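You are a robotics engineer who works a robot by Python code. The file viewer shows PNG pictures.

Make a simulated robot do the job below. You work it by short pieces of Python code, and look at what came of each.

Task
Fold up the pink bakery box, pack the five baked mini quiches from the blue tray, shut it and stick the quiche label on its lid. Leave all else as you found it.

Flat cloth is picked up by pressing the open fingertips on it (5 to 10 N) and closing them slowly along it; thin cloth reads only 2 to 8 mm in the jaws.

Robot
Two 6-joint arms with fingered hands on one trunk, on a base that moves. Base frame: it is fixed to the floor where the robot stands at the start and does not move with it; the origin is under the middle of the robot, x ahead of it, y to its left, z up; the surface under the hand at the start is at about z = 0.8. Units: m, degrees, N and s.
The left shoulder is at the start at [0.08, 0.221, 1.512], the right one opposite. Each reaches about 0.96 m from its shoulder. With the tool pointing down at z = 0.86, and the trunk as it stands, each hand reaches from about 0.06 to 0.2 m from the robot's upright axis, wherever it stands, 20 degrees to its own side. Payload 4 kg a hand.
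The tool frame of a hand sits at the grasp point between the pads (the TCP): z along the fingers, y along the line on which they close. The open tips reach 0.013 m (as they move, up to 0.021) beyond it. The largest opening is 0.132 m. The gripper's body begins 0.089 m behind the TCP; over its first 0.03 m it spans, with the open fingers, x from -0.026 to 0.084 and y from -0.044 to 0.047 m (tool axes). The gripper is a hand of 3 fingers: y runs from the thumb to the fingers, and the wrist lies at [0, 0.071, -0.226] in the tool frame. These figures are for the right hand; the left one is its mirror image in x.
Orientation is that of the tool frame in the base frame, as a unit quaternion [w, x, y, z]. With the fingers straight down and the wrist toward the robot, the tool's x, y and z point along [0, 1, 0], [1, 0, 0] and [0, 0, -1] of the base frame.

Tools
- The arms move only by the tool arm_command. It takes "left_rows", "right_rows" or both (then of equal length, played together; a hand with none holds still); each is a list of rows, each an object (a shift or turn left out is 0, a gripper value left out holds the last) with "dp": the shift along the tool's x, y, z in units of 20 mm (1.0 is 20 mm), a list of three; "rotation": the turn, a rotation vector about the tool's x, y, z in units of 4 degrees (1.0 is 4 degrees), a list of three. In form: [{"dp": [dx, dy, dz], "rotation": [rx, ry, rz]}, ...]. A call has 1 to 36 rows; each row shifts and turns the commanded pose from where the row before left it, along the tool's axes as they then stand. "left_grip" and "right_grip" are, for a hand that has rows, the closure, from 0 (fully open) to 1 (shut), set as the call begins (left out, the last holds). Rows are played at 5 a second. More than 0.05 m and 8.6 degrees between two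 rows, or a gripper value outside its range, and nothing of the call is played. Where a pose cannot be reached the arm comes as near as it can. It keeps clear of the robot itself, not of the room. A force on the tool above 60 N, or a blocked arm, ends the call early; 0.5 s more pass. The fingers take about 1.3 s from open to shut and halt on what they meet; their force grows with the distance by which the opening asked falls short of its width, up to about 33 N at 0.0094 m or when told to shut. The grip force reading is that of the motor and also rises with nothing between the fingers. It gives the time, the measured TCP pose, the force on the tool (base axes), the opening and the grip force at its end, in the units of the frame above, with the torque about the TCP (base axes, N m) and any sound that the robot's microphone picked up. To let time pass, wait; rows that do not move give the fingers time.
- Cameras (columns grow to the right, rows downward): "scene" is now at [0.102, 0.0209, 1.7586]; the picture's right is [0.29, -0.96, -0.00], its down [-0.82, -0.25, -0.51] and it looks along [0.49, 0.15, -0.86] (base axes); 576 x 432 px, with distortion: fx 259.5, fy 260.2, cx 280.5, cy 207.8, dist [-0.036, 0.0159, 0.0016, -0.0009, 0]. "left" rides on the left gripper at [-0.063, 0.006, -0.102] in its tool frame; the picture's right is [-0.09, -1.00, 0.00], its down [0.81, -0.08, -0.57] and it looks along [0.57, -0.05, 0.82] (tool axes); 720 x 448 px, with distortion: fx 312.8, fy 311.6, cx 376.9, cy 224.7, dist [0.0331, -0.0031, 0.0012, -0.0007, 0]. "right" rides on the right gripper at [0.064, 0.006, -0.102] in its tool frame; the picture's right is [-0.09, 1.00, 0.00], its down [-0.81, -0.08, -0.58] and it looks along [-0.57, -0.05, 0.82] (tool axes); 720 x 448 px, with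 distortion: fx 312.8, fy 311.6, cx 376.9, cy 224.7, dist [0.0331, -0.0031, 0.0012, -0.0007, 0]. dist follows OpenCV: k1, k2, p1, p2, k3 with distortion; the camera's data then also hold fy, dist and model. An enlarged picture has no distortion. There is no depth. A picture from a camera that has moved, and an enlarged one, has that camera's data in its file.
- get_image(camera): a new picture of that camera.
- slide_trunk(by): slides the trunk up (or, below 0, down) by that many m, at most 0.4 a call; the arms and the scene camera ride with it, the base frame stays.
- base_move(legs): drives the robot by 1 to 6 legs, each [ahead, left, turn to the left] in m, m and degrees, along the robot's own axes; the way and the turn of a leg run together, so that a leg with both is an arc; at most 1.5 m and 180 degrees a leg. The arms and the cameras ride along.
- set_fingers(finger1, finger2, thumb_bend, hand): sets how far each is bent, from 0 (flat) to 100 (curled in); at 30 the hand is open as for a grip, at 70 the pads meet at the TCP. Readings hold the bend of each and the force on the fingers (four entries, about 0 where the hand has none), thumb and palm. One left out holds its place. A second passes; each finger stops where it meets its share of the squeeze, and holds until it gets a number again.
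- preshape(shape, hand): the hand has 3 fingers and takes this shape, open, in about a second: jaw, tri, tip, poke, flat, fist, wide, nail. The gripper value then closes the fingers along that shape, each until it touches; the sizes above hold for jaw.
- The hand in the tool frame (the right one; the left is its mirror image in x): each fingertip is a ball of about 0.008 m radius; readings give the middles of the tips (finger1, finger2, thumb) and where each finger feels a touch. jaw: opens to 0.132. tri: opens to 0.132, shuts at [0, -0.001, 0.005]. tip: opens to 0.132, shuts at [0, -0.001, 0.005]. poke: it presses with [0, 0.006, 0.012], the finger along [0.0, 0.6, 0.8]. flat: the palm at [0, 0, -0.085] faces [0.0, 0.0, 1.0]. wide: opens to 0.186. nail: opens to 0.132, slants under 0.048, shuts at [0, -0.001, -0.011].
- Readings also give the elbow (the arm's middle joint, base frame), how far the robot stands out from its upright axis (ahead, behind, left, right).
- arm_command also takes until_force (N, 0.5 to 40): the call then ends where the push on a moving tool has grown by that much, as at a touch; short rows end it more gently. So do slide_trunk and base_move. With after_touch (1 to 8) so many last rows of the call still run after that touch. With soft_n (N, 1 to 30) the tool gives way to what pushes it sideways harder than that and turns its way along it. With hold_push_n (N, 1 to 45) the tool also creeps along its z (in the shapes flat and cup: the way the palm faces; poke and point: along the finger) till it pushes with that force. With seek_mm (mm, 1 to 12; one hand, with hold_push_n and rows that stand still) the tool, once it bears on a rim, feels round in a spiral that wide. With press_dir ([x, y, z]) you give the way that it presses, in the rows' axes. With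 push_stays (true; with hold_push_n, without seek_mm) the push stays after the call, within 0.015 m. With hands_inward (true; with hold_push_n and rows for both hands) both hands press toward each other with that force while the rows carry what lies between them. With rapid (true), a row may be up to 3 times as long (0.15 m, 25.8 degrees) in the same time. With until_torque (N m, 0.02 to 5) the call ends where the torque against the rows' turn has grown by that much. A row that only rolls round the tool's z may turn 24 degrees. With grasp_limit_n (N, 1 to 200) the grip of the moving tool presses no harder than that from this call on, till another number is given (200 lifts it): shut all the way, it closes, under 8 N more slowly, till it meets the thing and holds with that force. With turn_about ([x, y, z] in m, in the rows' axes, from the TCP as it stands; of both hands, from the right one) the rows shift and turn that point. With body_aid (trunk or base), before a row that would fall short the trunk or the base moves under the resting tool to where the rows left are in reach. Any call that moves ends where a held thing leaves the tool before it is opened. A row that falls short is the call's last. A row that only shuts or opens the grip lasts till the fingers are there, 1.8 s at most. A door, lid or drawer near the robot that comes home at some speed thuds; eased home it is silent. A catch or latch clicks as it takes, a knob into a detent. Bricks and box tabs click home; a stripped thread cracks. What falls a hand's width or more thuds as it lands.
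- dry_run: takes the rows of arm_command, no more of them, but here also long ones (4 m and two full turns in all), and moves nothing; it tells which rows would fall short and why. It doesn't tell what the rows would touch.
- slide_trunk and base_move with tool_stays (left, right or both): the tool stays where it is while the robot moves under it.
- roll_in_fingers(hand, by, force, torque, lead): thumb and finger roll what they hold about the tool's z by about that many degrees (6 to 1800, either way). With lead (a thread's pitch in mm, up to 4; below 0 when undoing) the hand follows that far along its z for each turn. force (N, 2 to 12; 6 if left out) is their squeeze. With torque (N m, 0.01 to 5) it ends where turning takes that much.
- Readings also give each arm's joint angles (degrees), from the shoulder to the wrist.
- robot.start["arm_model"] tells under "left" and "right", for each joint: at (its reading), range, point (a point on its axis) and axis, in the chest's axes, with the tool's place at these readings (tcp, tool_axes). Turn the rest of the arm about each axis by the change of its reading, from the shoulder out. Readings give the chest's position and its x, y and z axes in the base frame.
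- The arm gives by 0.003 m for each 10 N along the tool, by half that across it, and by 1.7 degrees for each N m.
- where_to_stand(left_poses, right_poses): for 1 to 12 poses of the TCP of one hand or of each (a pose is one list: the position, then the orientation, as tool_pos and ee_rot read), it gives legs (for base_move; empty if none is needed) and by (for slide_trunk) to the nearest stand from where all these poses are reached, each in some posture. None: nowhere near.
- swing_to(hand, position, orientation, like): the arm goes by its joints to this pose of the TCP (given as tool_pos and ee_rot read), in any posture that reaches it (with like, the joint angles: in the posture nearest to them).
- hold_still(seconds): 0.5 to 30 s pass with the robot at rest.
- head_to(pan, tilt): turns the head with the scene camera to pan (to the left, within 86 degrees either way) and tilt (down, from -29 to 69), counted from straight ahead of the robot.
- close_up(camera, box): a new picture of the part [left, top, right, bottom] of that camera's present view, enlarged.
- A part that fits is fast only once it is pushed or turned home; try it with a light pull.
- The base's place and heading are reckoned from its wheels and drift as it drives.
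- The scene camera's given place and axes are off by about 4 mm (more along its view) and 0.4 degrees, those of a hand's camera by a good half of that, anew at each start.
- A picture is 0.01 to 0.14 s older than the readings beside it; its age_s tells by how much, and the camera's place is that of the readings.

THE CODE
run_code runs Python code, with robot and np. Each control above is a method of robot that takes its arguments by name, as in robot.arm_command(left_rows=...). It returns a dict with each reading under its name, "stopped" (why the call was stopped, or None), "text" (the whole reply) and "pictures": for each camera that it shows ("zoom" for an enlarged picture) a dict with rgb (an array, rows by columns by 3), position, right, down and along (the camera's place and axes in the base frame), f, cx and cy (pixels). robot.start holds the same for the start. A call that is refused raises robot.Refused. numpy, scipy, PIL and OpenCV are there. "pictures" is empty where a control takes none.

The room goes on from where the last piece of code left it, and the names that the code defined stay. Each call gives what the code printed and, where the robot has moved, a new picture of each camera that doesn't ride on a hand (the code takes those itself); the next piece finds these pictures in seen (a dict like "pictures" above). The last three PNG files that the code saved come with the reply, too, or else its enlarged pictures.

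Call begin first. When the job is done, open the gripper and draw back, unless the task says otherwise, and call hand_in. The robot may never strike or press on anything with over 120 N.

Request:
begin()

```text
The code runs in /workdir/runs/start0.
clock: 0.0
left_tool_pos: [0.7288, 0.2207, 0.9811]
left_ee_rot: [0.175, 0.685, 0.685, 0.175]
left_wrist_force: [-0.7, 0.9, -0.5]
left_torque: [-0.02, 0.02, -0.01]
left_width: 0.1321
left_grip_force: 0.0
left_shape: jaw
left_bend: [30.0, 30.0, 30.0]
left_finger forces: [0.1, 0.0, 0.0, 0.0, 0.1, 0.0]
left_fingertips: [[-0.0121, 0.074, 0.0045], [0.0119, 0.0742, 0.0051], [0.0004, -0.0752, 0.0037]]
left_joint angles: [0.0, 36.6, 0.0, 56.7, 0.0, -104.5, -0.1]
left_elbow: [0.335, 0.2216, 1.2349]
right_tool_pos: [0.6118, 0.0111, 0.9698]
right_ee_rot: [-0.001, 0.707, 0.707, -0.001]
right_wrist_force: [0.1, 0.6, -0.6]
right_torque: [-0.01, 0.01, 0.0]
right_width: 0.1318
right_grip_force: 0.0
right_shape: jaw
right_bend: [30.0, 30.0, 30.0]
right_finger forces: [0.0, 0.0, 0.0, 0.1, 0.1, 0.1]
right_fingertips: [[0.0123, 0.0737, 0.0047], [-0.0125, 0.0736, 0.0051], [0.0, -0.0751, 0.0036]]
right_joint angles: [-21.1, 50.5, 0.0, 28.3, 14.9, -115.9, 23.1]
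right_elbow: [0.3758, -0.1082, 1.3027]
trunk travel left (down, up): [-0.765, 0.075]
robot x, y, heading: [-0.0007, -0.002, -0.0]
stands out: [0.807, 0.29, 0.294, 0.312]
chest position: [0.0062, 0.0008, 1.5131]
chest axes: [[1.0, 0.0, -0.0037], [0.0, 1.0, -0.0007], [0.0037, 0.0007, 1.0]]
head pan, tilt: [16.7, 59.0]
at 0 s; pictures: scene
```

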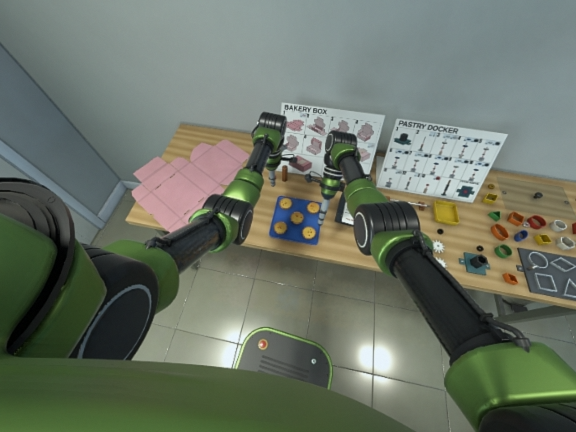

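```python
print(robot.start.keys())
print(robot.start["arm_model"])
from PIL import Image
def save(p,name):
    Image.fromarray(p['rgb']).save(name)
z=robot.close_up(camera='scene',box=[270,90,400,190]); save(z['pictures']['zoom'],'a.png')
print(z['text'])
z=robot.close_up(camera='scene',box=[115,115,275,240]); save(z['pictures']['zoom'],'b.png')
z=robot.close_up(camera='scene',box=[250,150,400,260]); save(z['pictures']['zoom'],'c.png')
```

```text
dict_keys(['stopped', 'text', 'clock', 'left_tool_pos', 'left_ee_rot', 'left_wrist_force', 'left_torque', 'left_width', 'left_grip_force', 'left_shape', 'left_bend', 'left_finger forces', 'left_fingertips', 'left_joint angles', 'left_elbow', 'right_tool_pos', 'right_ee_rot', 'right_wrist_force', 'right_torque', 'right_width', 'right_grip_force', 'right_shape', 'right_bend', 'right_finger forces', 'right_fingertips', 'right_joint angles', 'right_elbow', 'trunk travel left (down, up)', 'robot x, y, heading', 'stands out', 'chest position', 'chest axes', 'head pan, tilt', 'pictures', 'arm_model'])
{'left': {'at': [-0.01, 36.65, 0.0, 56.7, -0.02, -104.55, -0.07], 'range': [[-107.0, 107.0], [-66.0, 124.0], [0.0, 0.0], [2.0, 147.0], [-164.0, 164.0], [-115.0, 115.0], [-172.0, 172.0]], 'point': [[0.074, 0.2197, 0.1042], [0.0744, 0.2198, 0.0006], [0.1419, 0.2199, -0.0894], [0.3297, 0.22, -0.2767], [0.4413, 0.22, -0.3078], [0.6734, 0.2199, -0.2933], [0.6601, 0.22, -0.3621]], 'axis': [[-0.0037, -0.0007, 1.0], [-0.0001, -1.0, -0.0007], [0.0, 0.0, 0.0], [-0.0001, -1.0, -0.0007], [-0.9981, 0.0001, -0.0621], [-0.0001, -1.0, -0.0011], [0.1906, -0.0011, 0.9817]], 'slides': [False, False, False, False, False, False, False], 'tcp': [0.721, 0.2201, -0.5249], 'tool_axes': [[0.0013, 1.0, 0.0009], [0.8745, -0.0015, 0.485], [0.485, 0.0001, -0.8745]]},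 'right': {'at': [-21.11, 50.54, 0.0, 28.25, 14.86, -115.94, 23.12], 'range': [[-107.0, 107.0], [-66.0, 124.0], [0.0, 0.0], [2.0, 147.0], [-164.0, 164.0], [-115.0, 115.0], [-172.0, 172.0]], 'point': [[0.074, -0.2219, 0.1039], [0.0744, -0.2219, 0.0003], [0.1557, -0.1905, -0.0709], [0.3677, -0.1088, -0.2076], [0.4612, -0.0727, -0.2657], [0.6742, 0.0095, -0.3101], [0.6295, 0.0095, -0.364]], 'axis': [[0.0037, 0.0007, -1.0], [0.3601, -0.9329, 0.0007], [0.0, 0.0, 0.0], [0.3601, -0.9329, 0.0007], [0.9158, 0.3534, -0.1908], [0.3025, -0.9195, -0.2511], [-0.6381, 0.0003, -0.77]], 'slides': [False, False, False, False, False, False, False], 'tcp': [0.6049, 0.0096, -0.5361], 'tool_axes': [[-0.0002, 1.0, 0.0005], [1.0, 0.0002, 0.0061], [0.0061, 0.0005, -1.0]]}}
4.28 times; it has an f, cx and cy of its own
at 0 s; pictures: a.png, b.png, c.png
```

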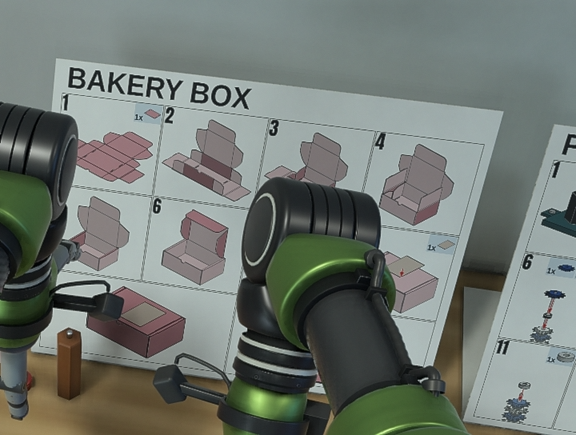

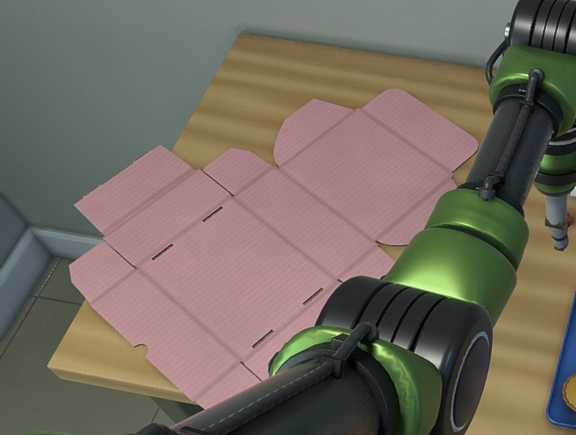

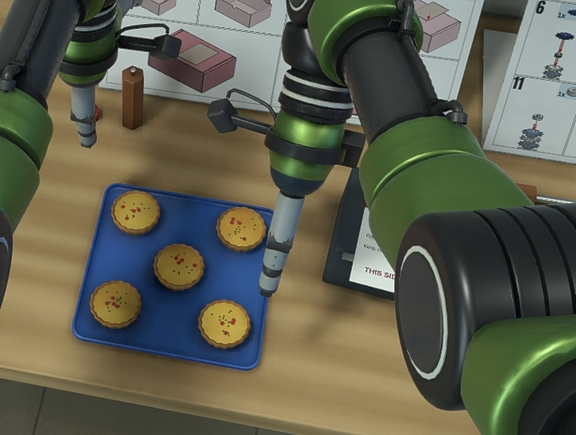

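```python
import cv2, json
from scipy.spatial.transform import Rotation as Rot
np.set_printoptions(precision=4,suppress=True,linewidth=160)
l=robot.get_image(camera='left'); r=robot.get_image(camera='right')
print(l['text']); print(l.keys()); print({k:v for k,v in l['pictures']['left'].items() if k!='rgb'})
save(l['pictures']['left'],'a.png'); save(r['pictures']['right'],'b.png')
print({k:v for k,v in robot.start['pictures']['scene'].items() if k!='rgb'})
```

```text
taken
dict_keys(['stopped', 'text', 'taken', 'pictures'])
{'position': array([0.6839, 0.1594, 1.0755]), 'right': array([-0.8745, -0.0918, -0.4763]), 'down': array([-0.3409,  0.8148,  0.4689]), 'along': array([ 0.345 ,  0.5724, -0.7439]), 'f': 312.8, 'cx': 376.9, 'cy': 224.7, 'fy': 311.6, 'dist': array([ 0.0331, -0.0031,  0.0012, -0.0007,  0.    ]), 'model': 'radial', 'age_s': 0.039}
{'position': array([0.102 , 0.0209, 1.7586]), 'right': array([ 0.2872, -0.9579, -0.0004]), 'down': array([-0.8233, -0.2466, -0.5113]), 'along': array([ 0.4896,  0.1472, -0.8594]), 'f': 259.5, 'cx': 280.5, 'cy': 207.8, 'fy': 260.2, 'dist': array([-0.036 ,  0.0159,  0.0016, -0.0009,  0.    ]), 'model': 'radial', 'age_s': 0.031}
at 0 s; pictures: a.png, b.png
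```

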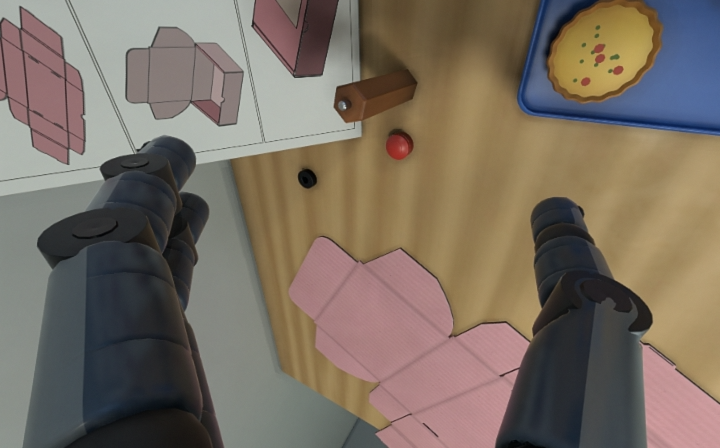

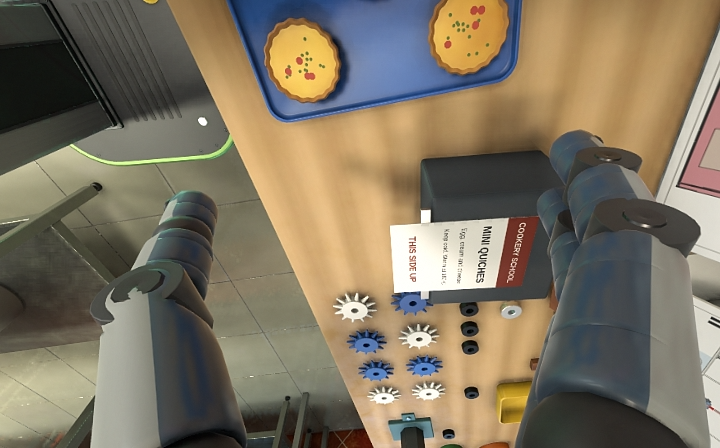

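```python
S=dict(robot.start)
def upd(r):
    for k,v in r.items():
        if k not in('pictures',): S[k]=v
    return r
def q2R(q): return Rot.from_quat([q[1],q[2],q[3],q[0]]).as_matrix()
def R2q(R):
    q=Rot.from_matrix(R).as_quat(); return [float(q[3]),float(q[0]),float(q[1]),float(q[2])]
def pose(h): return np.array(S[h+'_tool_pos'],float), q2R(S[h+'_ee_rot'])
RD=np.array([[0,1,0],[1,0,0],[0,0,-1.]]).T
def Rz(a): return Rot.from_euler('z',a,degrees=True).as_matrix()
def Rax(ax,a):
    ax=np.array(ax,float); return Rot.from_rotvec(ax/np.linalg.norm(ax)*np.radians(a)).as_matrix()
def interp(p0,R0,p1,R1,step=0.03,astep=7,n=None):
    rv=Rot.from_matrix(R0.T@R1).as_rotvec()
    if n is None:
        n=max(1,int(np.ceil(max(np.linalg.norm(p1-p0)/step,np.degrees(np.linalg.norm(rv))/astep)-1e-6)))
    return [(p0+(p1-p0)*(i+1)/n, R0@Rot.from_rotvec(rv*(i+1)/n).as_matrix()) for i in range(n)]
def rows_from(p0,R0,poses):
    rows=[]
    for p,R in poses:
        dp=R0.T@(p-p0)/0.02
        rv=np.degrees(Rot.from_matrix(R0.T@R).as_rotvec())/4
        rows.append({'dp':[float(x) for x in dp],'rotation':[float(x) for x in rv]})
        p0,R0=p,R
    return rows
def brief(r,hs=('left','right')):
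    s=f"t={r.get('clock')} stopped={r.get('stopped')}"
    for h in hs:
        if h+'_tool_pos' in r:
            s+=f"\n  {h}: p={np.array(r[h+'_tool_pos'])} q={np.array(r[h+'_ee_rot'])} F={r[h+'_wrist_force']} T={r[h+'_torque']} w={r[h+'_width']} g={r[h+'_grip_force']} J={r[h+'_joint angles']}"
    print(s)
def pic(cam):
    return robot.get_image(camera=cam)['pictures'][cam]
pl,Rl=pose('left'); pr,Rr=pose('right')
L=interp(pl,Rl,np.array([0.55,0.45,1.15]),RD,n=14)
Rr_=interp(pr,Rr,np.array([0.50,-0.30,1.15]),RD,n=14)
d=robot.dry_run(left_rows=rows_from(pl,Rl,L),right_rows=rows_from(pr,Rr,Rr_)); print(d['text'])
```

```text
left hand would fall short: row 3, 4, 5, 6, 7, 8, 9, 10, 11, 12, 13, 14 (row 3: joint 5 at its end (1 is at the shoulder); short by 0.017 m and 1.0 degrees; no clear posture reaches the last pose from here; with body_aid the robot looks for a place from which the rows are in reach)
right hand would fall short: row 1, 2, 3, 4, 5, 6, 7, 8, 9, 10, 11, 12, 13, 14 (row 1: joint 5 at its end (1 is at the shoulder); short by 0.026 m and 0.0 degrees; no clear posture reaches the last pose from here; with body_aid the robot looks for a place from which the rows are in reach)
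left fingertips at the last pose, as now bent (base frame): [[0.622, 0.438, 1.147], [0.622, 0.462, 1.147], [0.473, 0.451, 1.148]]
right fingertips at the last pose, as now bent (base frame): [[0.571, -0.289, 1.149], [0.571, -0.313, 1.149], [0.422, -0.301, 1.149]]
at 0 s; pictures: scene
```

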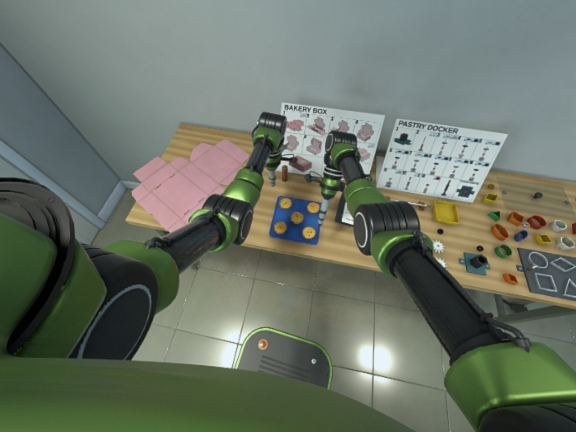

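```python
AM=robot.start['arm_model']
from scipy.optimize import least_squares
IDX=[0,1,3,4,5,6]
def chest():
    return np.array(S['chest position'],float), np.array(S['chest axes'],float).T
def _rot(ax,a):
    x,y,z=ax; c=np.cos(a); s=np.sin(a); C=1-c
    return np.array([[c+x*x*C,x*y*C-z*s,x*z*C+y*s],[y*x*C+z*s,c+y*y*C,y*z*C-x*s],[z*x*C-y*s,z*y*C+x*s,c+z*z*C]])
_M={}
for h in('left','right'):
    m=AM[h]
    ax=[np.array(a,float)/max(1e-9,np.linalg.norm(a)) for a in m['axis']]
    U,_,Vt=np.linalg.svd(np.array(m['tool_axes']).T)
    _M[h]=dict(ax=ax,pt=[np.array(p,float) for p in m['point']],at=np.array(m['at']),tcp=np.array(m['tcp']),R=U@Vt,rng=np.array(m['range']))
def fk(h,q,ch=None,full=False):
    m=_M[h]; cp,cR=ch if ch is not None else chest()
    R=cR.copy(); t=cp.copy(); pts=[];axs=[]
    for i in IDX:
        pts.append(R@m['pt'][i]+t); axs.append(R@m['ax'][i])
        Ri=_rot(m['ax'][i],np.radians(q[i]-m['at'][i]))
        t=t+R@(m['pt'][i]-Ri@m['pt'][i]); R=R@Ri
    p=R@m['tcp']+t; Rt=R@m['R']
    return (p,Rt,pts,axs) if full else (p,Rt)
def ik1(h,p,R,q0,ch=None,it=60):
    m=_M[h]; q=np.array(q0,float).copy(); lo=m['rng'][:,0]; hi=m['rng'][:,1]
    for k in range(it):
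        pp,RR,pts,axs=fk(h,q,ch,True)
        e=np.r_[p-pp,0.3*Rot.from_matrix(R@RR.T).as_rotvec()]
        if np.linalg.norm(e)<2e-5: break
        J=np.array([np.r_[np.cross(a,pp-o),0.3*a] for a,o in zip(axs,pts)]).T
        dq=np.degrees(J.T@np.linalg.solve(J@J.T+1e-4*np.eye(6),e))
        mx=np.abs(dq).max()
        if mx>25: dq*=25/mx
        q[IDX]+=dq; q=np.clip(q,lo,hi)
    return q,np.linalg.norm(e)
def margin(h,q):
    r=_M[h]['rng']; return min(min(q[i]-r[i,0],r[i,1]-q[i]) for i in IDX)
def ikall(h,p,R,ch=None):
    sols=[]
    for s in ([0,30,0,60,0,-60,0],[0,30,0,60,0,-60,150],[0,30,0,60,0,-60,-150],[0,30,0,60,90,60,90],[0,30,0,60,-90,60,-90],[0,30,0,60,90,-60,-90],[0,30,0,60,-90,-60,90],[0,30,0,60,0,40,0],[0,30,0,60,150,60,0],[0,30,0,60,-150,60,0],[0,30,0,60,90,60,-90],[0,30,0,60,-90,60,90],[0,30,0,60,0,40,150],[0,30,0,60,0,40,-150]):
        q,e=ik1(h,np.array(p,float),R,s,ch)
        if e<1e-3 and not any(np.abs(q-x).max()<3 for x in sols): sols.append(q)
    return sols
for h in('left','right'):
    p,R=fk(h,S[h+'_joint angles']); print(p,pose(h)[0]); print(R)
for yaw in (0,45,90,135,180,-135,-90,-45):
    for p in ([0.55,0.3,0.85],[0.55,0.3,1.05]):
        print(yaw,p,[np.round(s).astype(int).tolist() for s in ikall('left',p,Rz(yaw)@RD)])
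```

```text
[0.725  0.2205 0.9849] [0.7288 0.2207 0.9811]
[[ 0.0016  0.8763  0.4818]
 [ 1.     -0.0013 -0.0011]
 [-0.0003  0.4818 -0.8763]]
[0.6092 0.0101 0.9746] [0.6118 0.0111 0.9698]
[[ 0.      1.      0.003 ]
 [ 1.     -0.      0.0009]
 [ 0.0009  0.003  -1.    ]]
0 [0.55, 0.3, 0.85] [[8, 32, 0, 40, -6, -112, -9]]
0 [0.55, 0.3, 1.05] []
45 [0.55, 0.3, 0.85] [[14, 29, 0, 45, 20, -109, 32], [14, 29, 0, 45, -160, 109, -148]]
45 [0.55, 0.3, 1.05] []
90 [0.55, 0.3, 0.85] [[18, 20, 0, 60, 38, -93, 70], [18, 20, 0, 60, -142, 93, -110]]
90 [0.55, 0.3, 1.05] []
135 [0.55, 0.3, 0.85] [[17, 10, 0, 74, 38, -68, 108], [17, 10, 0, 74, -142, 68, -72]]
135 [0.55, 0.3, 1.05] [[17, 12, 0, 105, 35, -94, 128], [17, 12, 0, 105, -145, 95, -52]]
180 [0.55, 0.3, 0.85] [[11, 5, 0, 80, 10, -46, 164]]
180 [0.55, 0.3, 1.05] [[11, 8, 0, 111, 7, -79, 170]]
-135 [0.55, 0.3, 0.85] [[4, 7, 0, 78, -30, -56, -128], [4, 7, 0, 78, 150, 56, 52]]
-135 [0.55, 0.3, 1.05] [[4, 10, 0, 108, -25, -86, -144], [4, 10, 0, 108, 155, 86, 36]]
-90 [0.55, 0.3, 0.85] [[1, 15, 0, 66, -40, -83, -86], [1, 15, 0, 66, 140, 83, 94]]
-90 [0.55, 0.3, 1.05] [[1, 17, 0, 98, -43, -108, -108], [1, 17, 0, 98, 137, 108, 72]]
-45 [0.55, 0.3, 0.85] [[3, 26, 0, 51, -30, -104, -48], [3, 26, 0, 51, 150, 104, 132]]
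-45 [0.55, 0.3, 1.05] []
at 0 s; pictures: none, as the robot has not moved
```

```python
def check(h,poses,q0=None,verbose=False):
    q=np.array(S[h+'_joint angles'] if q0 is None else q0,float); worst=0; mm=999
    for i,(p,R) in enumerate(poses):
        q,e=ik1(h,p,R,q); worst=max(worst,e); mm=min(mm,margin(h,q))
        if verbose: print(i,np.round(q),round(e,4))
    return worst,mm,q
def run(left=None,right=None,quiet=False,**kw):
    n=max(len(left or []),len(right or []))
    rows={}
    for h,ps in(('left',left),('right',right)):
        if ps is not None:
            ps=list(ps)+[ps[-1]]*(n-len(ps))
            rows[h]=rows_from(*pose(h),ps)
    r=None
    for i in range(0,n,36):
        r=upd(robot.arm_command(**{h+'_rows':v[i:i+36] for h,v in rows.items()},**kw))
        if r['stopped']: break
    if not quiet: brief(r,list(rows))
    return r
def path(h,*wps,step=0.03,astep=7,start=None):
    p,R=pose(h) if start is None else start; out=[]
    for w in wps:
        p1=np.array(w[0],float); R1=R if w[1] is None else w[1]
        out+=interp(p,R,p1,R1,step,astep); p,R=p1,R1
    return out
RT=Rax([0,1,0],-50)@RD
L=path('left',([0.55,0.62,1.15],Rz(40)@RT)); Rr=path('right',([0.60,0.0,1.0],Rax([0,1,0],-20)@RD),([0.50,-0.45,1.15],Rz(-25)@RT))
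print(check('left',L),check('right',Rr))
r=run(L,Rr); print(r['text'])
```

```text
(np.float64(0.003730373694186767), np.float64(0.0), array([  40.4882,   23.837 ,    0.    ,  100.8828,    0.0968, -114.7209,   -0.4453])) (np.float64(0.09319379178341254), np.float64(0.0), array([  29.9594,    5.6284,    0.    ,  127.7223,    1.0386, -115.    ,   -4.3162]))
t=1.6 stopped=None
  left: p=[0.7172 0.2462 0.9931] q=[0.178 0.67  0.696 0.189] F=[-0.3, 0.0, -0.3] T=[0.01, -0.01, 0.02] w=0.1321 g=0.1 J=[2.2, 33.2, 0.0, 64.3, -0.4, -107.2, 0.0]
  right: p=[0.6123 0.0115 0.97  ] q=[0.002 0.707 0.707 0.002] F=[-0.3, -0.2, -1.7] T=[0.02, 0.0, 0.05] w=0.1318 g=0.0 J=[-21.1, 50.0, 0.0, 29.5, 14.9, -116.2, 23.2]
clock: 1.6
left_tool_pos: [0.7172, 0.2462, 0.9931]
left_ee_rot: [0.178, 0.67, 0.696, 0.189]
left_wrist_force: [-0.3, 0.0, -0.3]
left_torque: [0.01, -0.01, 0.02]
left_width: 0.1321
left_grip_force: 0.1
left_shape: jaw
left_bend: [30.0, 30.0, 30.0]
left_finger forces: [0.0, 0.0, 0.0, 0.0, 0.0, 0.0]
left_fingertips: [[-0.0121, 0.074, 0.0045], [0.0119, 0.0742, 0.0051], [0.0004, -0.0752, 0.0037]]
left_joint angles: [2.2, 33.2, 0.0, 64.3, -0.4, -107.2, 0.0]
left_elbow: [0.3168, 0.2308, 1.2201]
right_tool_pos: [0.6123, 0.0115, 0.97]
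right_ee_rot: [0.002, 0.707, 0.707, 0.002]
right_wrist_force: [-0.3, -0.2, -1.7]
right_torque: [0.02, 0.0, 0.05]
right_width: 0.1318
right_grip_force: 0.0
right_shape: jaw
right_bend: [30.0, 30.0, 30.0]
right_finger forces: [0.1, 0.0, 0.1, 0.0, 0.1, 0.0]
right_fingertips: [[0.0123, 0.0737, 0.0047], [-0.0125, 0.0736, 0.0051], [0.0, -0.0751, 0.0036]]
right_joint angles: [-21.1, 50.0, 0.0, 29.5, 14.9, -116.2, 23.2]
right_elbow: [0.3688, -0.1095, 1.2983]
right hand out of reach, approached as far as the arm can: row 1 (row 1: joint 5 at its end (1 is at the shoulder); short by 0.012 m and 6.0 degrees)
left joints allow a turn about the tool's z of: [170.0, -170.0]
right joints allow a turn about the tool's z of: [150.0, -190.0]
trunk travel left (down, up): [-0.765, 0.075]
robot x, y, heading: [-0.0007, -0.002, -0.0]
stands out: [0.796, 0.29, 0.296, 0.312]
chest position: [0.006, 0.0009, 1.5131]
chest axes: [[1.0, 0.0, -0.0036], [0.0, 1.0, -0.0008], [0.0036, 0.0008, 1.0]]
head pan, tilt: [16.7, 59.0]
at 2 s; pictures: scene
```

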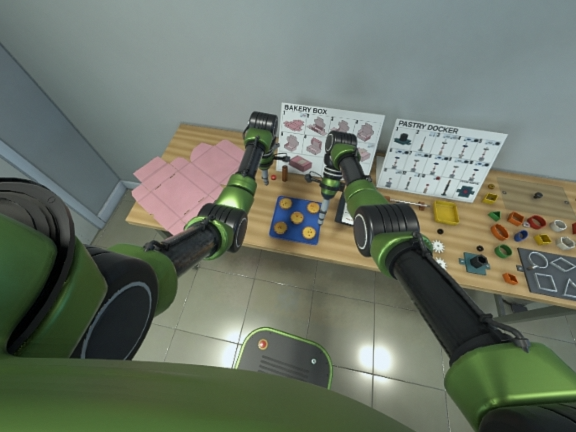

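```python
def jpath(h,q1,q0=None,step=0.04,astep=7.5,start=None):
    q0=np.array(S[h+'_joint angles'] if q0 is None else q0,float); q1=np.array(q1,float)
    pm,Rm=pose(h) if start is None else start
    pf,Rf=fk(h,q0); dp=pm-pf; dR=Rm@Rf.T
    for n in range(1,200):
        ps=[fk(h,q0+(q1-q0)*i/n) for i in range(n+1)]
        if all(np.linalg.norm(a[0]-b[0])<step and np.degrees(Rot.from_matrix(a[1].T@b[1]).magnitude())<astep for a,b in zip(ps,ps[1:])): break
    return [(p+dp,dR@R) for p,R in ps[1:]]
qL=[45,25,0,100,0,-100,0]; qR=[35,25,0,100,0,-100,0]
L=jpath('left',qL); Rr=jpath('right',qR)
print(np.array([p for p,R in L])); print(np.array([p for p,R in Rr]))
r=run(L,Rr)
```

```text
[[0.7214 0.2804 1.005 ]
 [0.7231 0.3151 1.0173]
 [0.7224 0.35   1.03  ]
 [0.7192 0.3849 1.0431]
 [0.7136 0.4197 1.0566]
 [0.7054 0.4542 1.0705]
 [0.6948 0.4881 1.0847]
 [0.6818 0.5212 1.0992]
 [0.6664 0.5534 1.1139]
 [0.6487 0.5844 1.129 ]
 [0.6288 0.6141 1.1443]
 [0.6068 0.6423 1.1598]
 [0.5828 0.6689 1.1755]
 [0.5571 0.6935 1.1913]]
[[ 0.6346 -0.0122  0.973 ]
 [ 0.6554 -0.0376  0.9771]
 [ 0.6744 -0.0647  0.9821]
 [ 0.6915 -0.0934  0.988 ]
 [ 0.7065 -0.1235  0.9949]
 [ 0.7194 -0.1547  1.0027]
 [ 0.7299 -0.1871  1.0114]
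 [ 0.7379 -0.2202  1.0209]
 [ 0.7435 -0.2541  1.0313]
 [ 0.7464 -0.2883  1.0425]
 [ 0.7467 -0.3228  1.0544]
 [ 0.7442 -0.3572  1.0671]
 [ 0.7391 -0.3914  1.0805]
 [ 0.7313 -0.425   1.0945]
 [ 0.7208 -0.458   1.1091]
 [ 0.7077 -0.49    1.1243]
 [ 0.692  -0.5208  1.14  ]
 [ 0.674  -0.5501  1.1562]
 [ 0.6536 -0.5779  1.1728]
 [ 0.631  -0.6038  1.1899]]
t=6.8 stopped=None
  left: p=[0.5532 0.6888 1.1913] q=[0.203 0.325 0.779 0.496] F=[-0.1, -1.5, 0.3] T=[0.0, 0.01, -0.02] w=0.1321 g=0.2 J=[44.6, 24.2, 0.0, 101.3, -0.5, -100.5, 0.2]
  right: p=[ 0.6302 -0.6045  1.1912] q=[0.477 0.747 0.393 0.245] F=[0.6, 0.2, -0.2] T=[0.03, 0.03, 0.02] w=0.1318 g=0.0 J=[35.0, 24.7, 0.0, 100.2, -0.2, -99.9, -0.4]
at 7 s; pictures: scene
```

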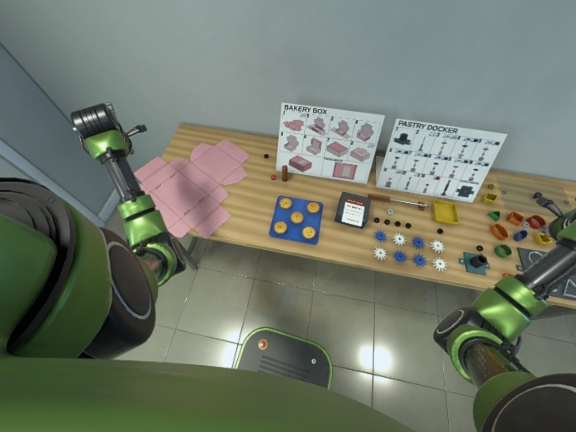

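```python
def zoom(box,name,cam='scene',scale=1):
    z=robot.close_up(camera=cam,box=box)['pictures']['zoom']
    im=Image.fromarray(z['rgb'])
    if scale!=1: im=im.resize((int(im.width*scale),int(im.height*scale)),Image.LANCZOS)
    im.save(name); return z
zoom([276,105,336,150],'a.png',scale=2); zoom([325,110,385,155],'b.png',scale=2); zoom([280,135,376,190],'c.png',scale=2)
scene0=seen['scene']
```

```text
at 7 s; pictures: a.png, b.png, c.png
```

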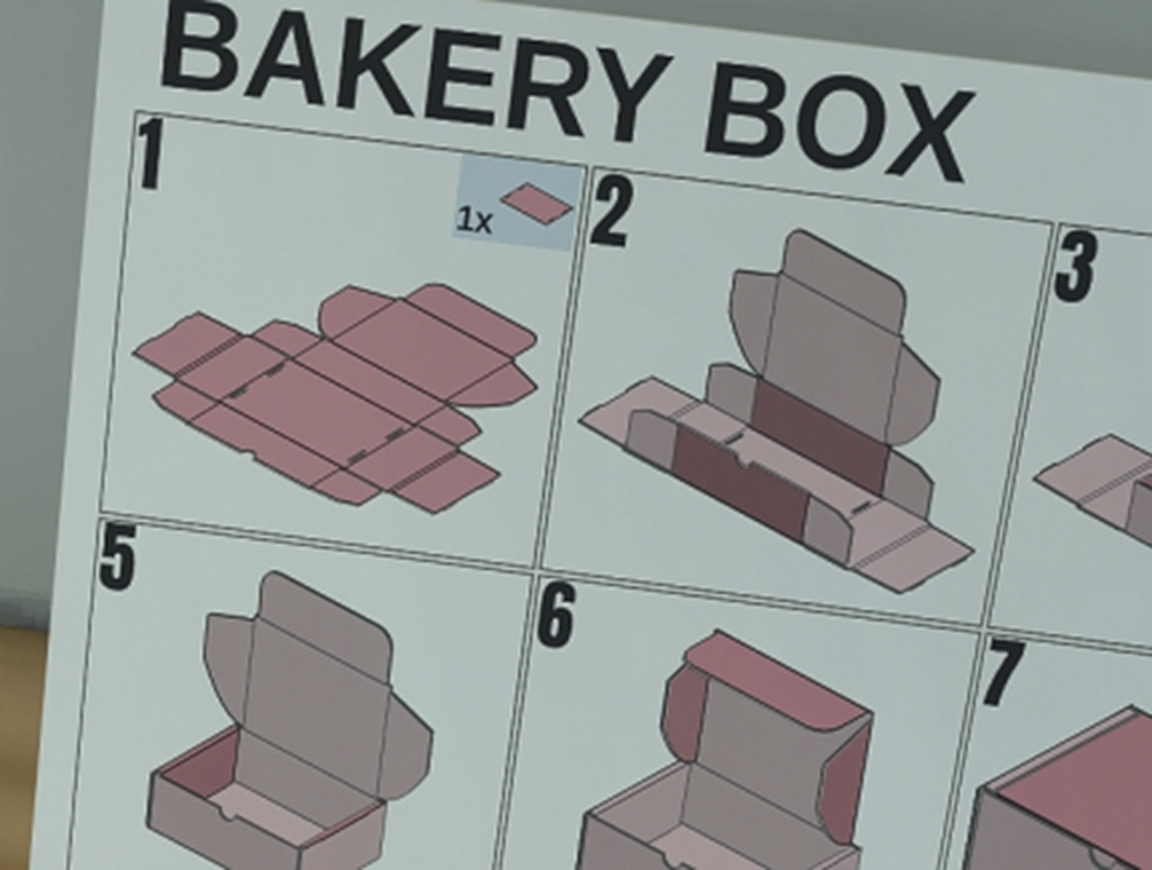

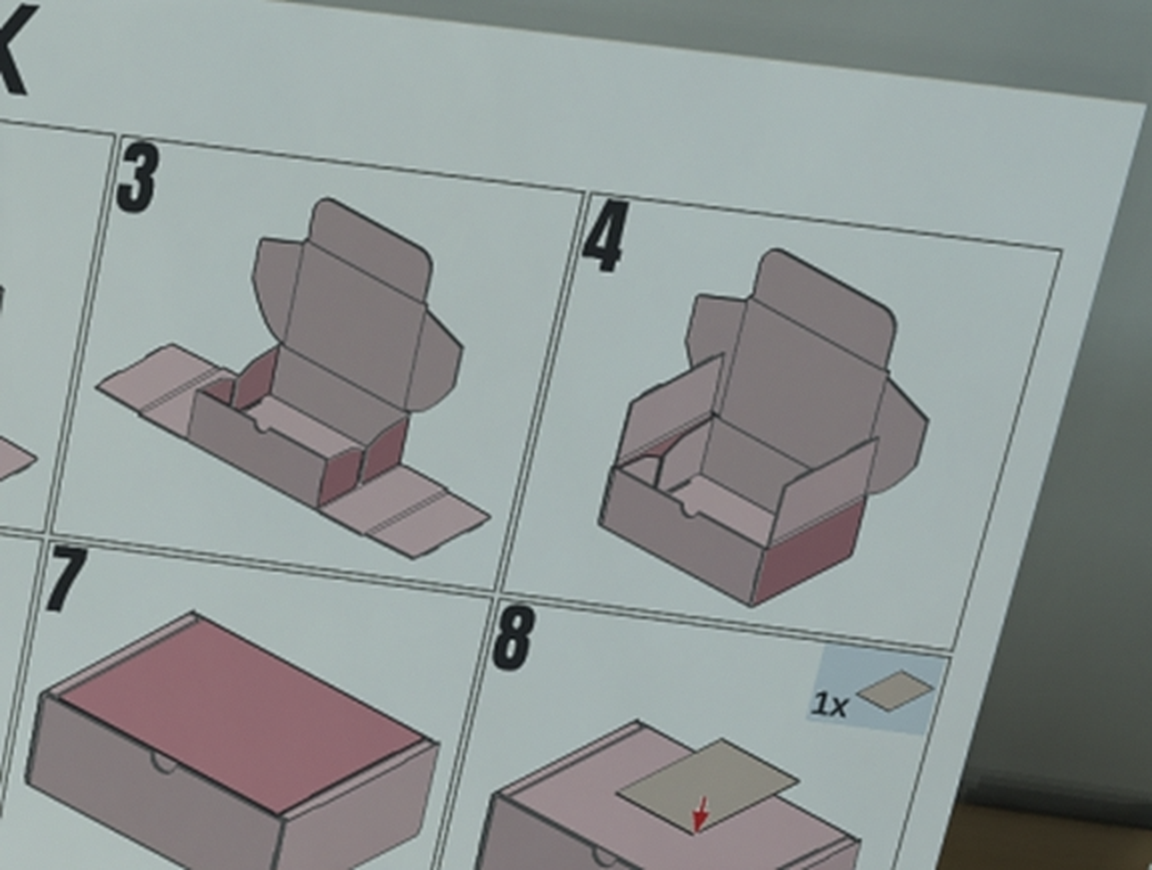

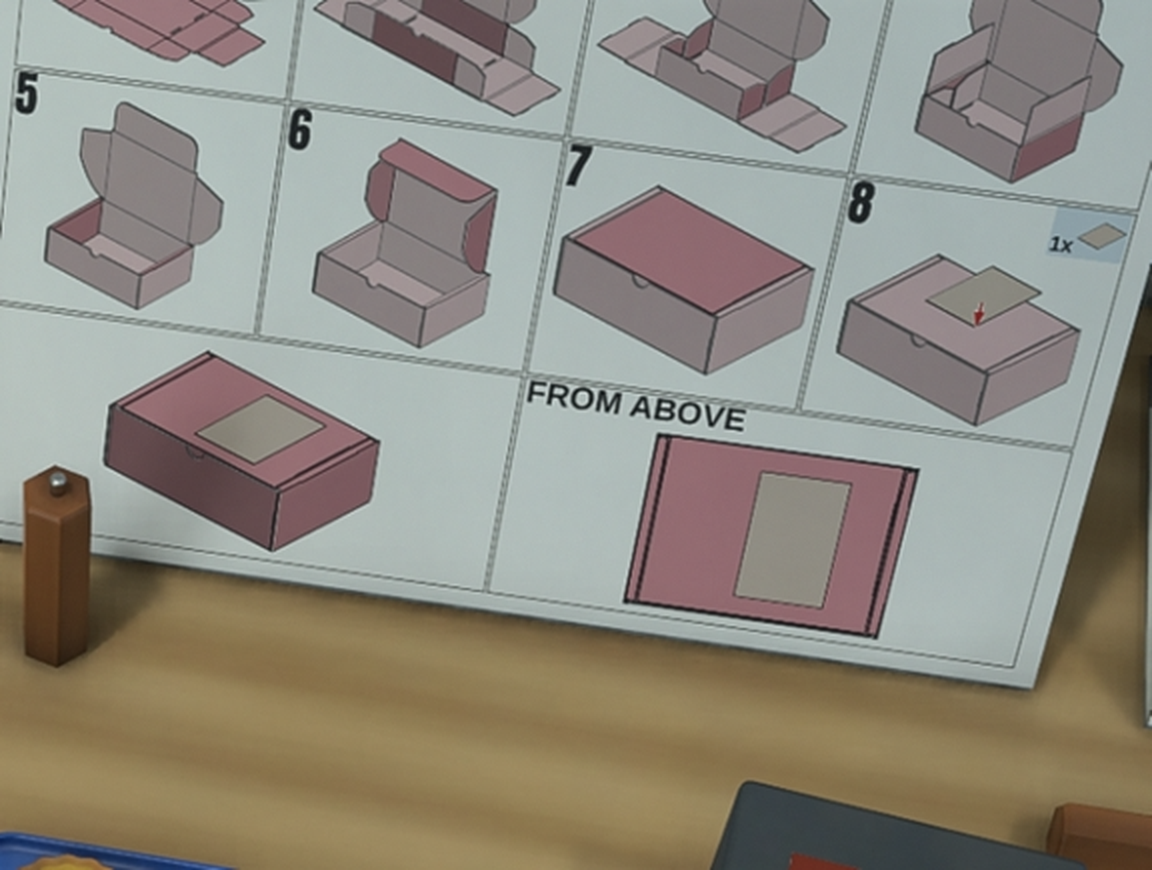

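```python
from PIL import ImageDraw
def camK(c): return np.array([[c['f'],0,c['cx']],[0,c.get('fy',c['f']),c['cy']],[0,0,1.]])
def camR(c):
    R=np.array([c['right'],c['down'],c['along']],float); U,_,Vt=np.linalg.svd(R); return U@Vt
def proj(c,P):
    P=np.asarray(P,float); X=(P-np.array(c['position']))@camR(c).T
    z=np.where(X[...,2]>1e-4,X[...,2],np.nan)
    x=X[...,0]/z; y=X[...,1]/z
    d=c.get('dist')
    if d is not None and len(d):
        k1,k2,p1,p2,k3=d; r2=x*x+y*y; rad=1+k1*r2+k2*r2**2+k3*r2**3
        x,y=x*rad+2*p1*x*y+p2*(r2+2*x*x), y*rad+p1*(r2+2*y*y)+2*p2*x*y
        x=np.where(r2<4,x,np.nan)
    return np.stack([c['f']*x+c['cx'],c.get('fy',c['f'])*y+c['cy']],-1)
def ray(c,uv):
    d=c.get('dist'); d=np.zeros(5) if d is None else np.array(d,float)
    n=cv2.undistortPoints(np.array([[uv]],float),camK(c),d)[0,0]
    v=camR(c).T@np.array([n[0],n[1],1.]); return np.array(c['position'],float),v/np.linalg.norm(v)
def hit(c,uv,z):
    o,v=ray(c,uv); return o+v*(z-o[2])/v[2]
def tri(*obs):
    A=np.zeros((3,3));b=np.zeros(3); rs=[ray(c,uv) for c,uv in obs]
    for o,v in rs:
        M=np.eye(3)-np.outer(v,v); A+=M;b+=M@o
    P=np.linalg.solve(A,b)
    return P,[round(float(np.linalg.norm(np.cross(P-o,v))),4) for o,v in rs]
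def ortho(c,xr,yr,z,res=0.001,grid=0.05,name=None,T=None):
    xs=np.arange(xr[1],xr[0],-res); ys=np.arange(yr[1],yr[0],-res)
    X,Y=np.meshgrid(xs,ys,indexing='ij'); P=np.stack([X,Y,np.full_like(X,z)],-1)
    if T is not None: P=P@T[1].T+T[0]
    uv=np.nan_to_num(proj(c,P),nan=-10).astype(np.float32)
    im=cv2.remap(np.ascontiguousarray(c['rgb']),uv[...,0],uv[...,1],cv2.INTER_CUBIC)
    if name:
        I=Image.fromarray(im); D=ImageDraw.Draw(I,'RGBA')
        if grid:
            for x in np.arange(np.ceil(xr[0]/grid)*grid,xr[1],grid):
                v=(xr[1]-x)/res; D.line([(0,v),(I.width,v)],fill=(0,255,255,70)); D.text((2,v),f"{x:.2f}",fill=(255,255,0,255))
            for y in np.arange(np.ceil(yr[0]/grid)*grid,yr[1],grid):
                u=(yr[1]-y)/res; D.line([(u,0),(u,I.height)],fill=(0,255,255,70)); D.text((u+2,2),f"{y:.2f}",fill=(255,255,0,255))
        I.save(name)
    return im
z=zoom([110,90,450,290],'b.png')
ortho(z,(0.3,1.1),(-0.5,1.0),0.8,res=0.00125,grid=0.1,name='a.png')
print({k:v for k,v in z.items() if k!='rgb'}, z['rgb'].shape)
```

```text
{'position': array([0.0997, 0.02  , 1.7587]), 'right': array([ 0.2871, -0.9579, -0.0005]), 'down': array([-0.8226, -0.2463, -0.5125]), 'along': array([ 0.4908,  0.1476, -0.8587]), 'f': 431.6, 'cx': 288.1, 'cy': 248.3, 'age_s': 0.045} (435, 576, 3)
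at 7 s; pictures: b.png, a.png
```

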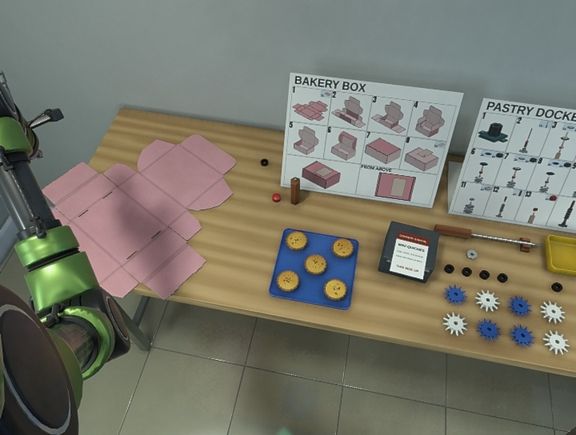

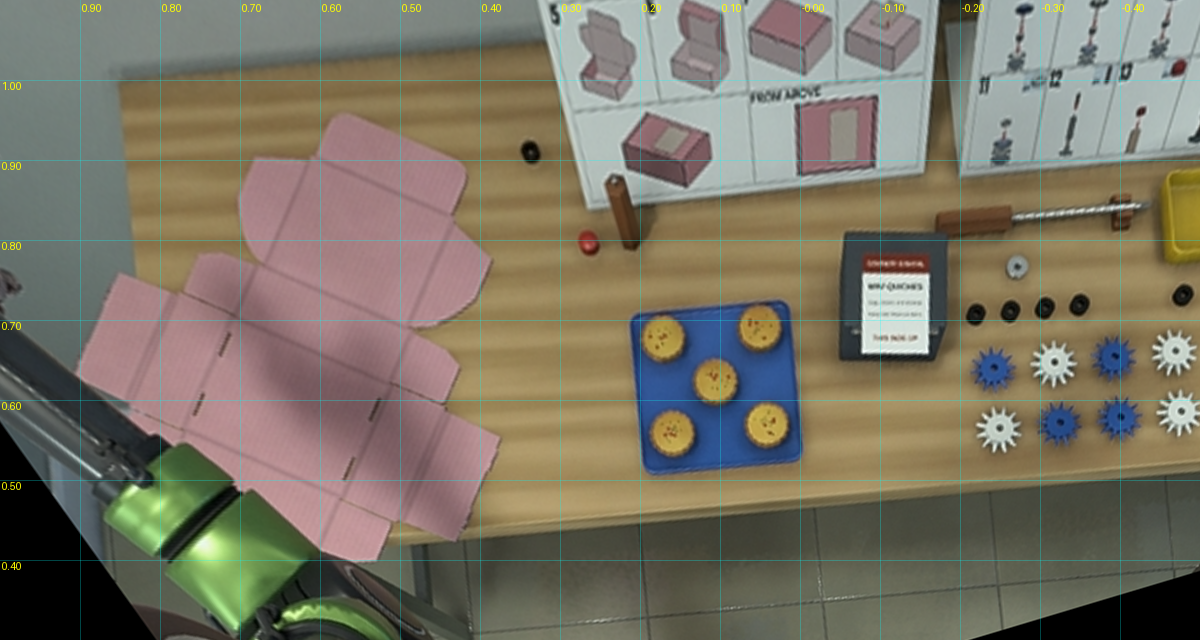

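```python
print(hit(scene0,(123,186),0), hit(scene0,(100,222),0), hit(scene0,(283,330),0.25), hit(scene0,(283,330),0.1))
r=upd(robot.head_to(pan=75,tilt=50)); c=pic('scene'); save(c,'a.png')
ortho(c,(-0.8,1.4),(-0.3,2.3),0.0,res=0.003,grid=0.2,name='b.png')
r=upd(robot.head_to(pan=40,tilt=55))
```

```text
[0.9307 1.6518 0.    ] [0.5837 1.6244 0.    ] [0.2441 0.05   0.25  ] [0.2585 0.0529 0.1   ]
at 10 s; pictures: scene, a.png, b.png
```

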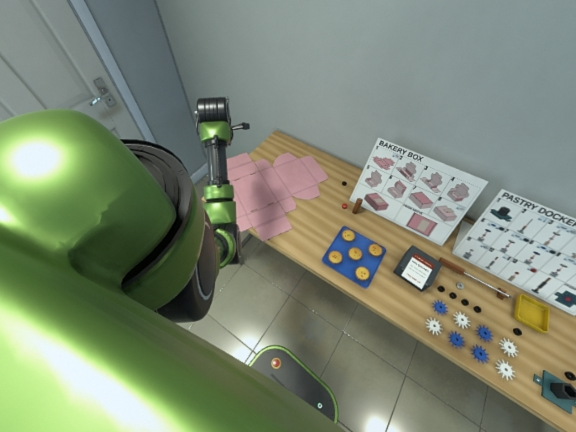

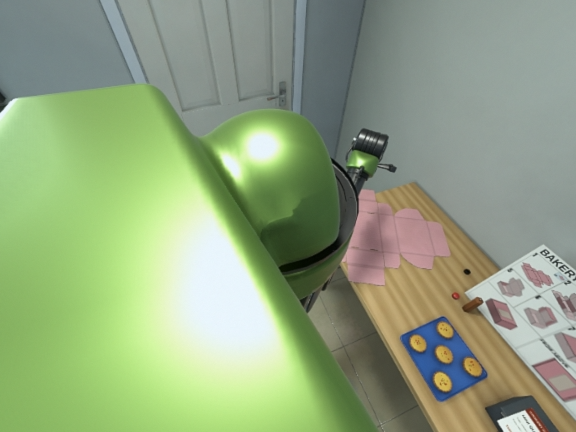

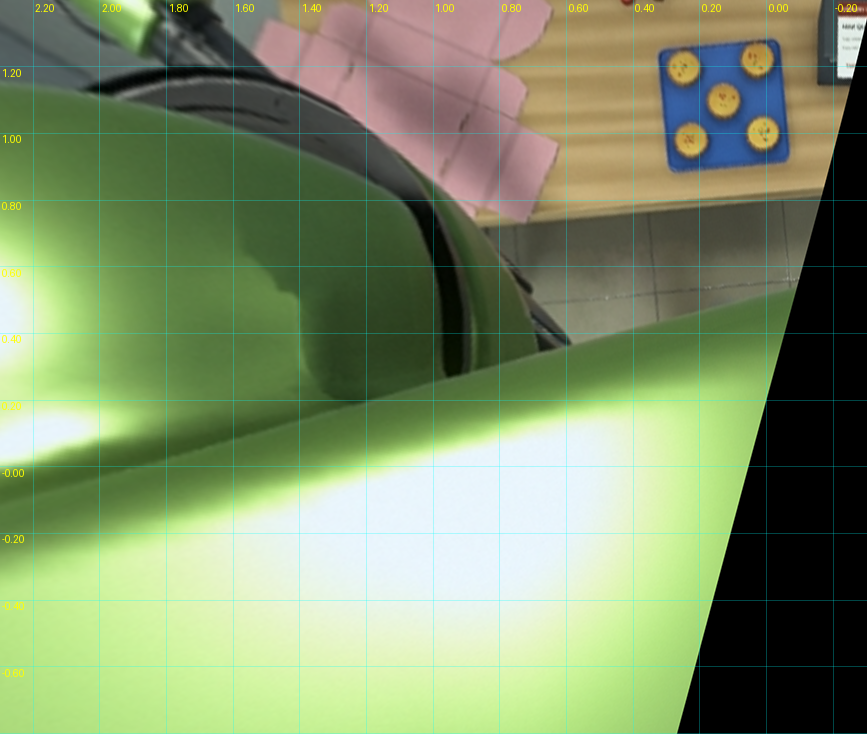

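```python
r=upd(robot.base_move(legs=[[0,0,-24],[-0.346,0.777,0]])); print(r['stopped'],r['robot x, y, heading']); brief(r)
r=upd(robot.head_to(pan=0,tilt=62))
c=pic('scene'); 
P=np.array([[0.95,0.6,.8],[0.4,0.5,.8],[0.65,0.92,.8],[0.55,0.38,.8]]); print(proj(c,P))
```

```text
None [-0.0012, 0.8478, -23.1]
t=16.1 stopped=None
  left: p=[0.7811 1.2614 1.1914] q=[0.298 0.476 0.698 0.445] F=[-0.2, -0.1, 0.3] T=[-0.02, -0.04, -0.02] w=0.1321 g=0.2 J=[44.6, 24.1, 0.0, 101.3, -0.5, -100.5, 0.2]
  right: p=[0.3399 0.0438 1.1921] q=[0.517 0.811 0.233 0.144] F=[0.0, 0.5, 0.3] T=[-0.02, 0.03, -0.03] w=0.1318 g=0.0 J=[35.0, 24.7, 0.0, 100.3, -0.2, -100.0, -0.4]
[[249.5797 140.8931]
 [320.7954 229.9741]
 [201.5989 215.8436]
 [329.3262 190.2772]]
at 18 s; pictures: scene
```

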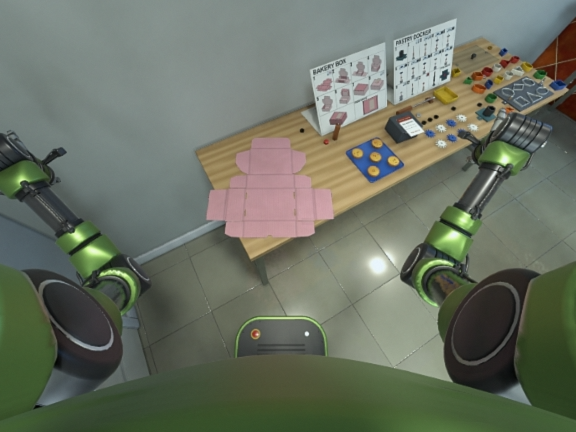

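```python
z1=zoom([195,128,345,248],'b.png',scale=2)
TB=(np.array([0.59,0.65,0]),Rz(-24))
ortho(z1,(-0.2,0.42),(-0.32,0.32),0.8,res=0.0006,grid=0.05,name='a.png',T=TB)
zoom([215,190,275,245],'c.png',scale=2)
```

```text
at 18 s; pictures: b.png, a.png, c.png
```

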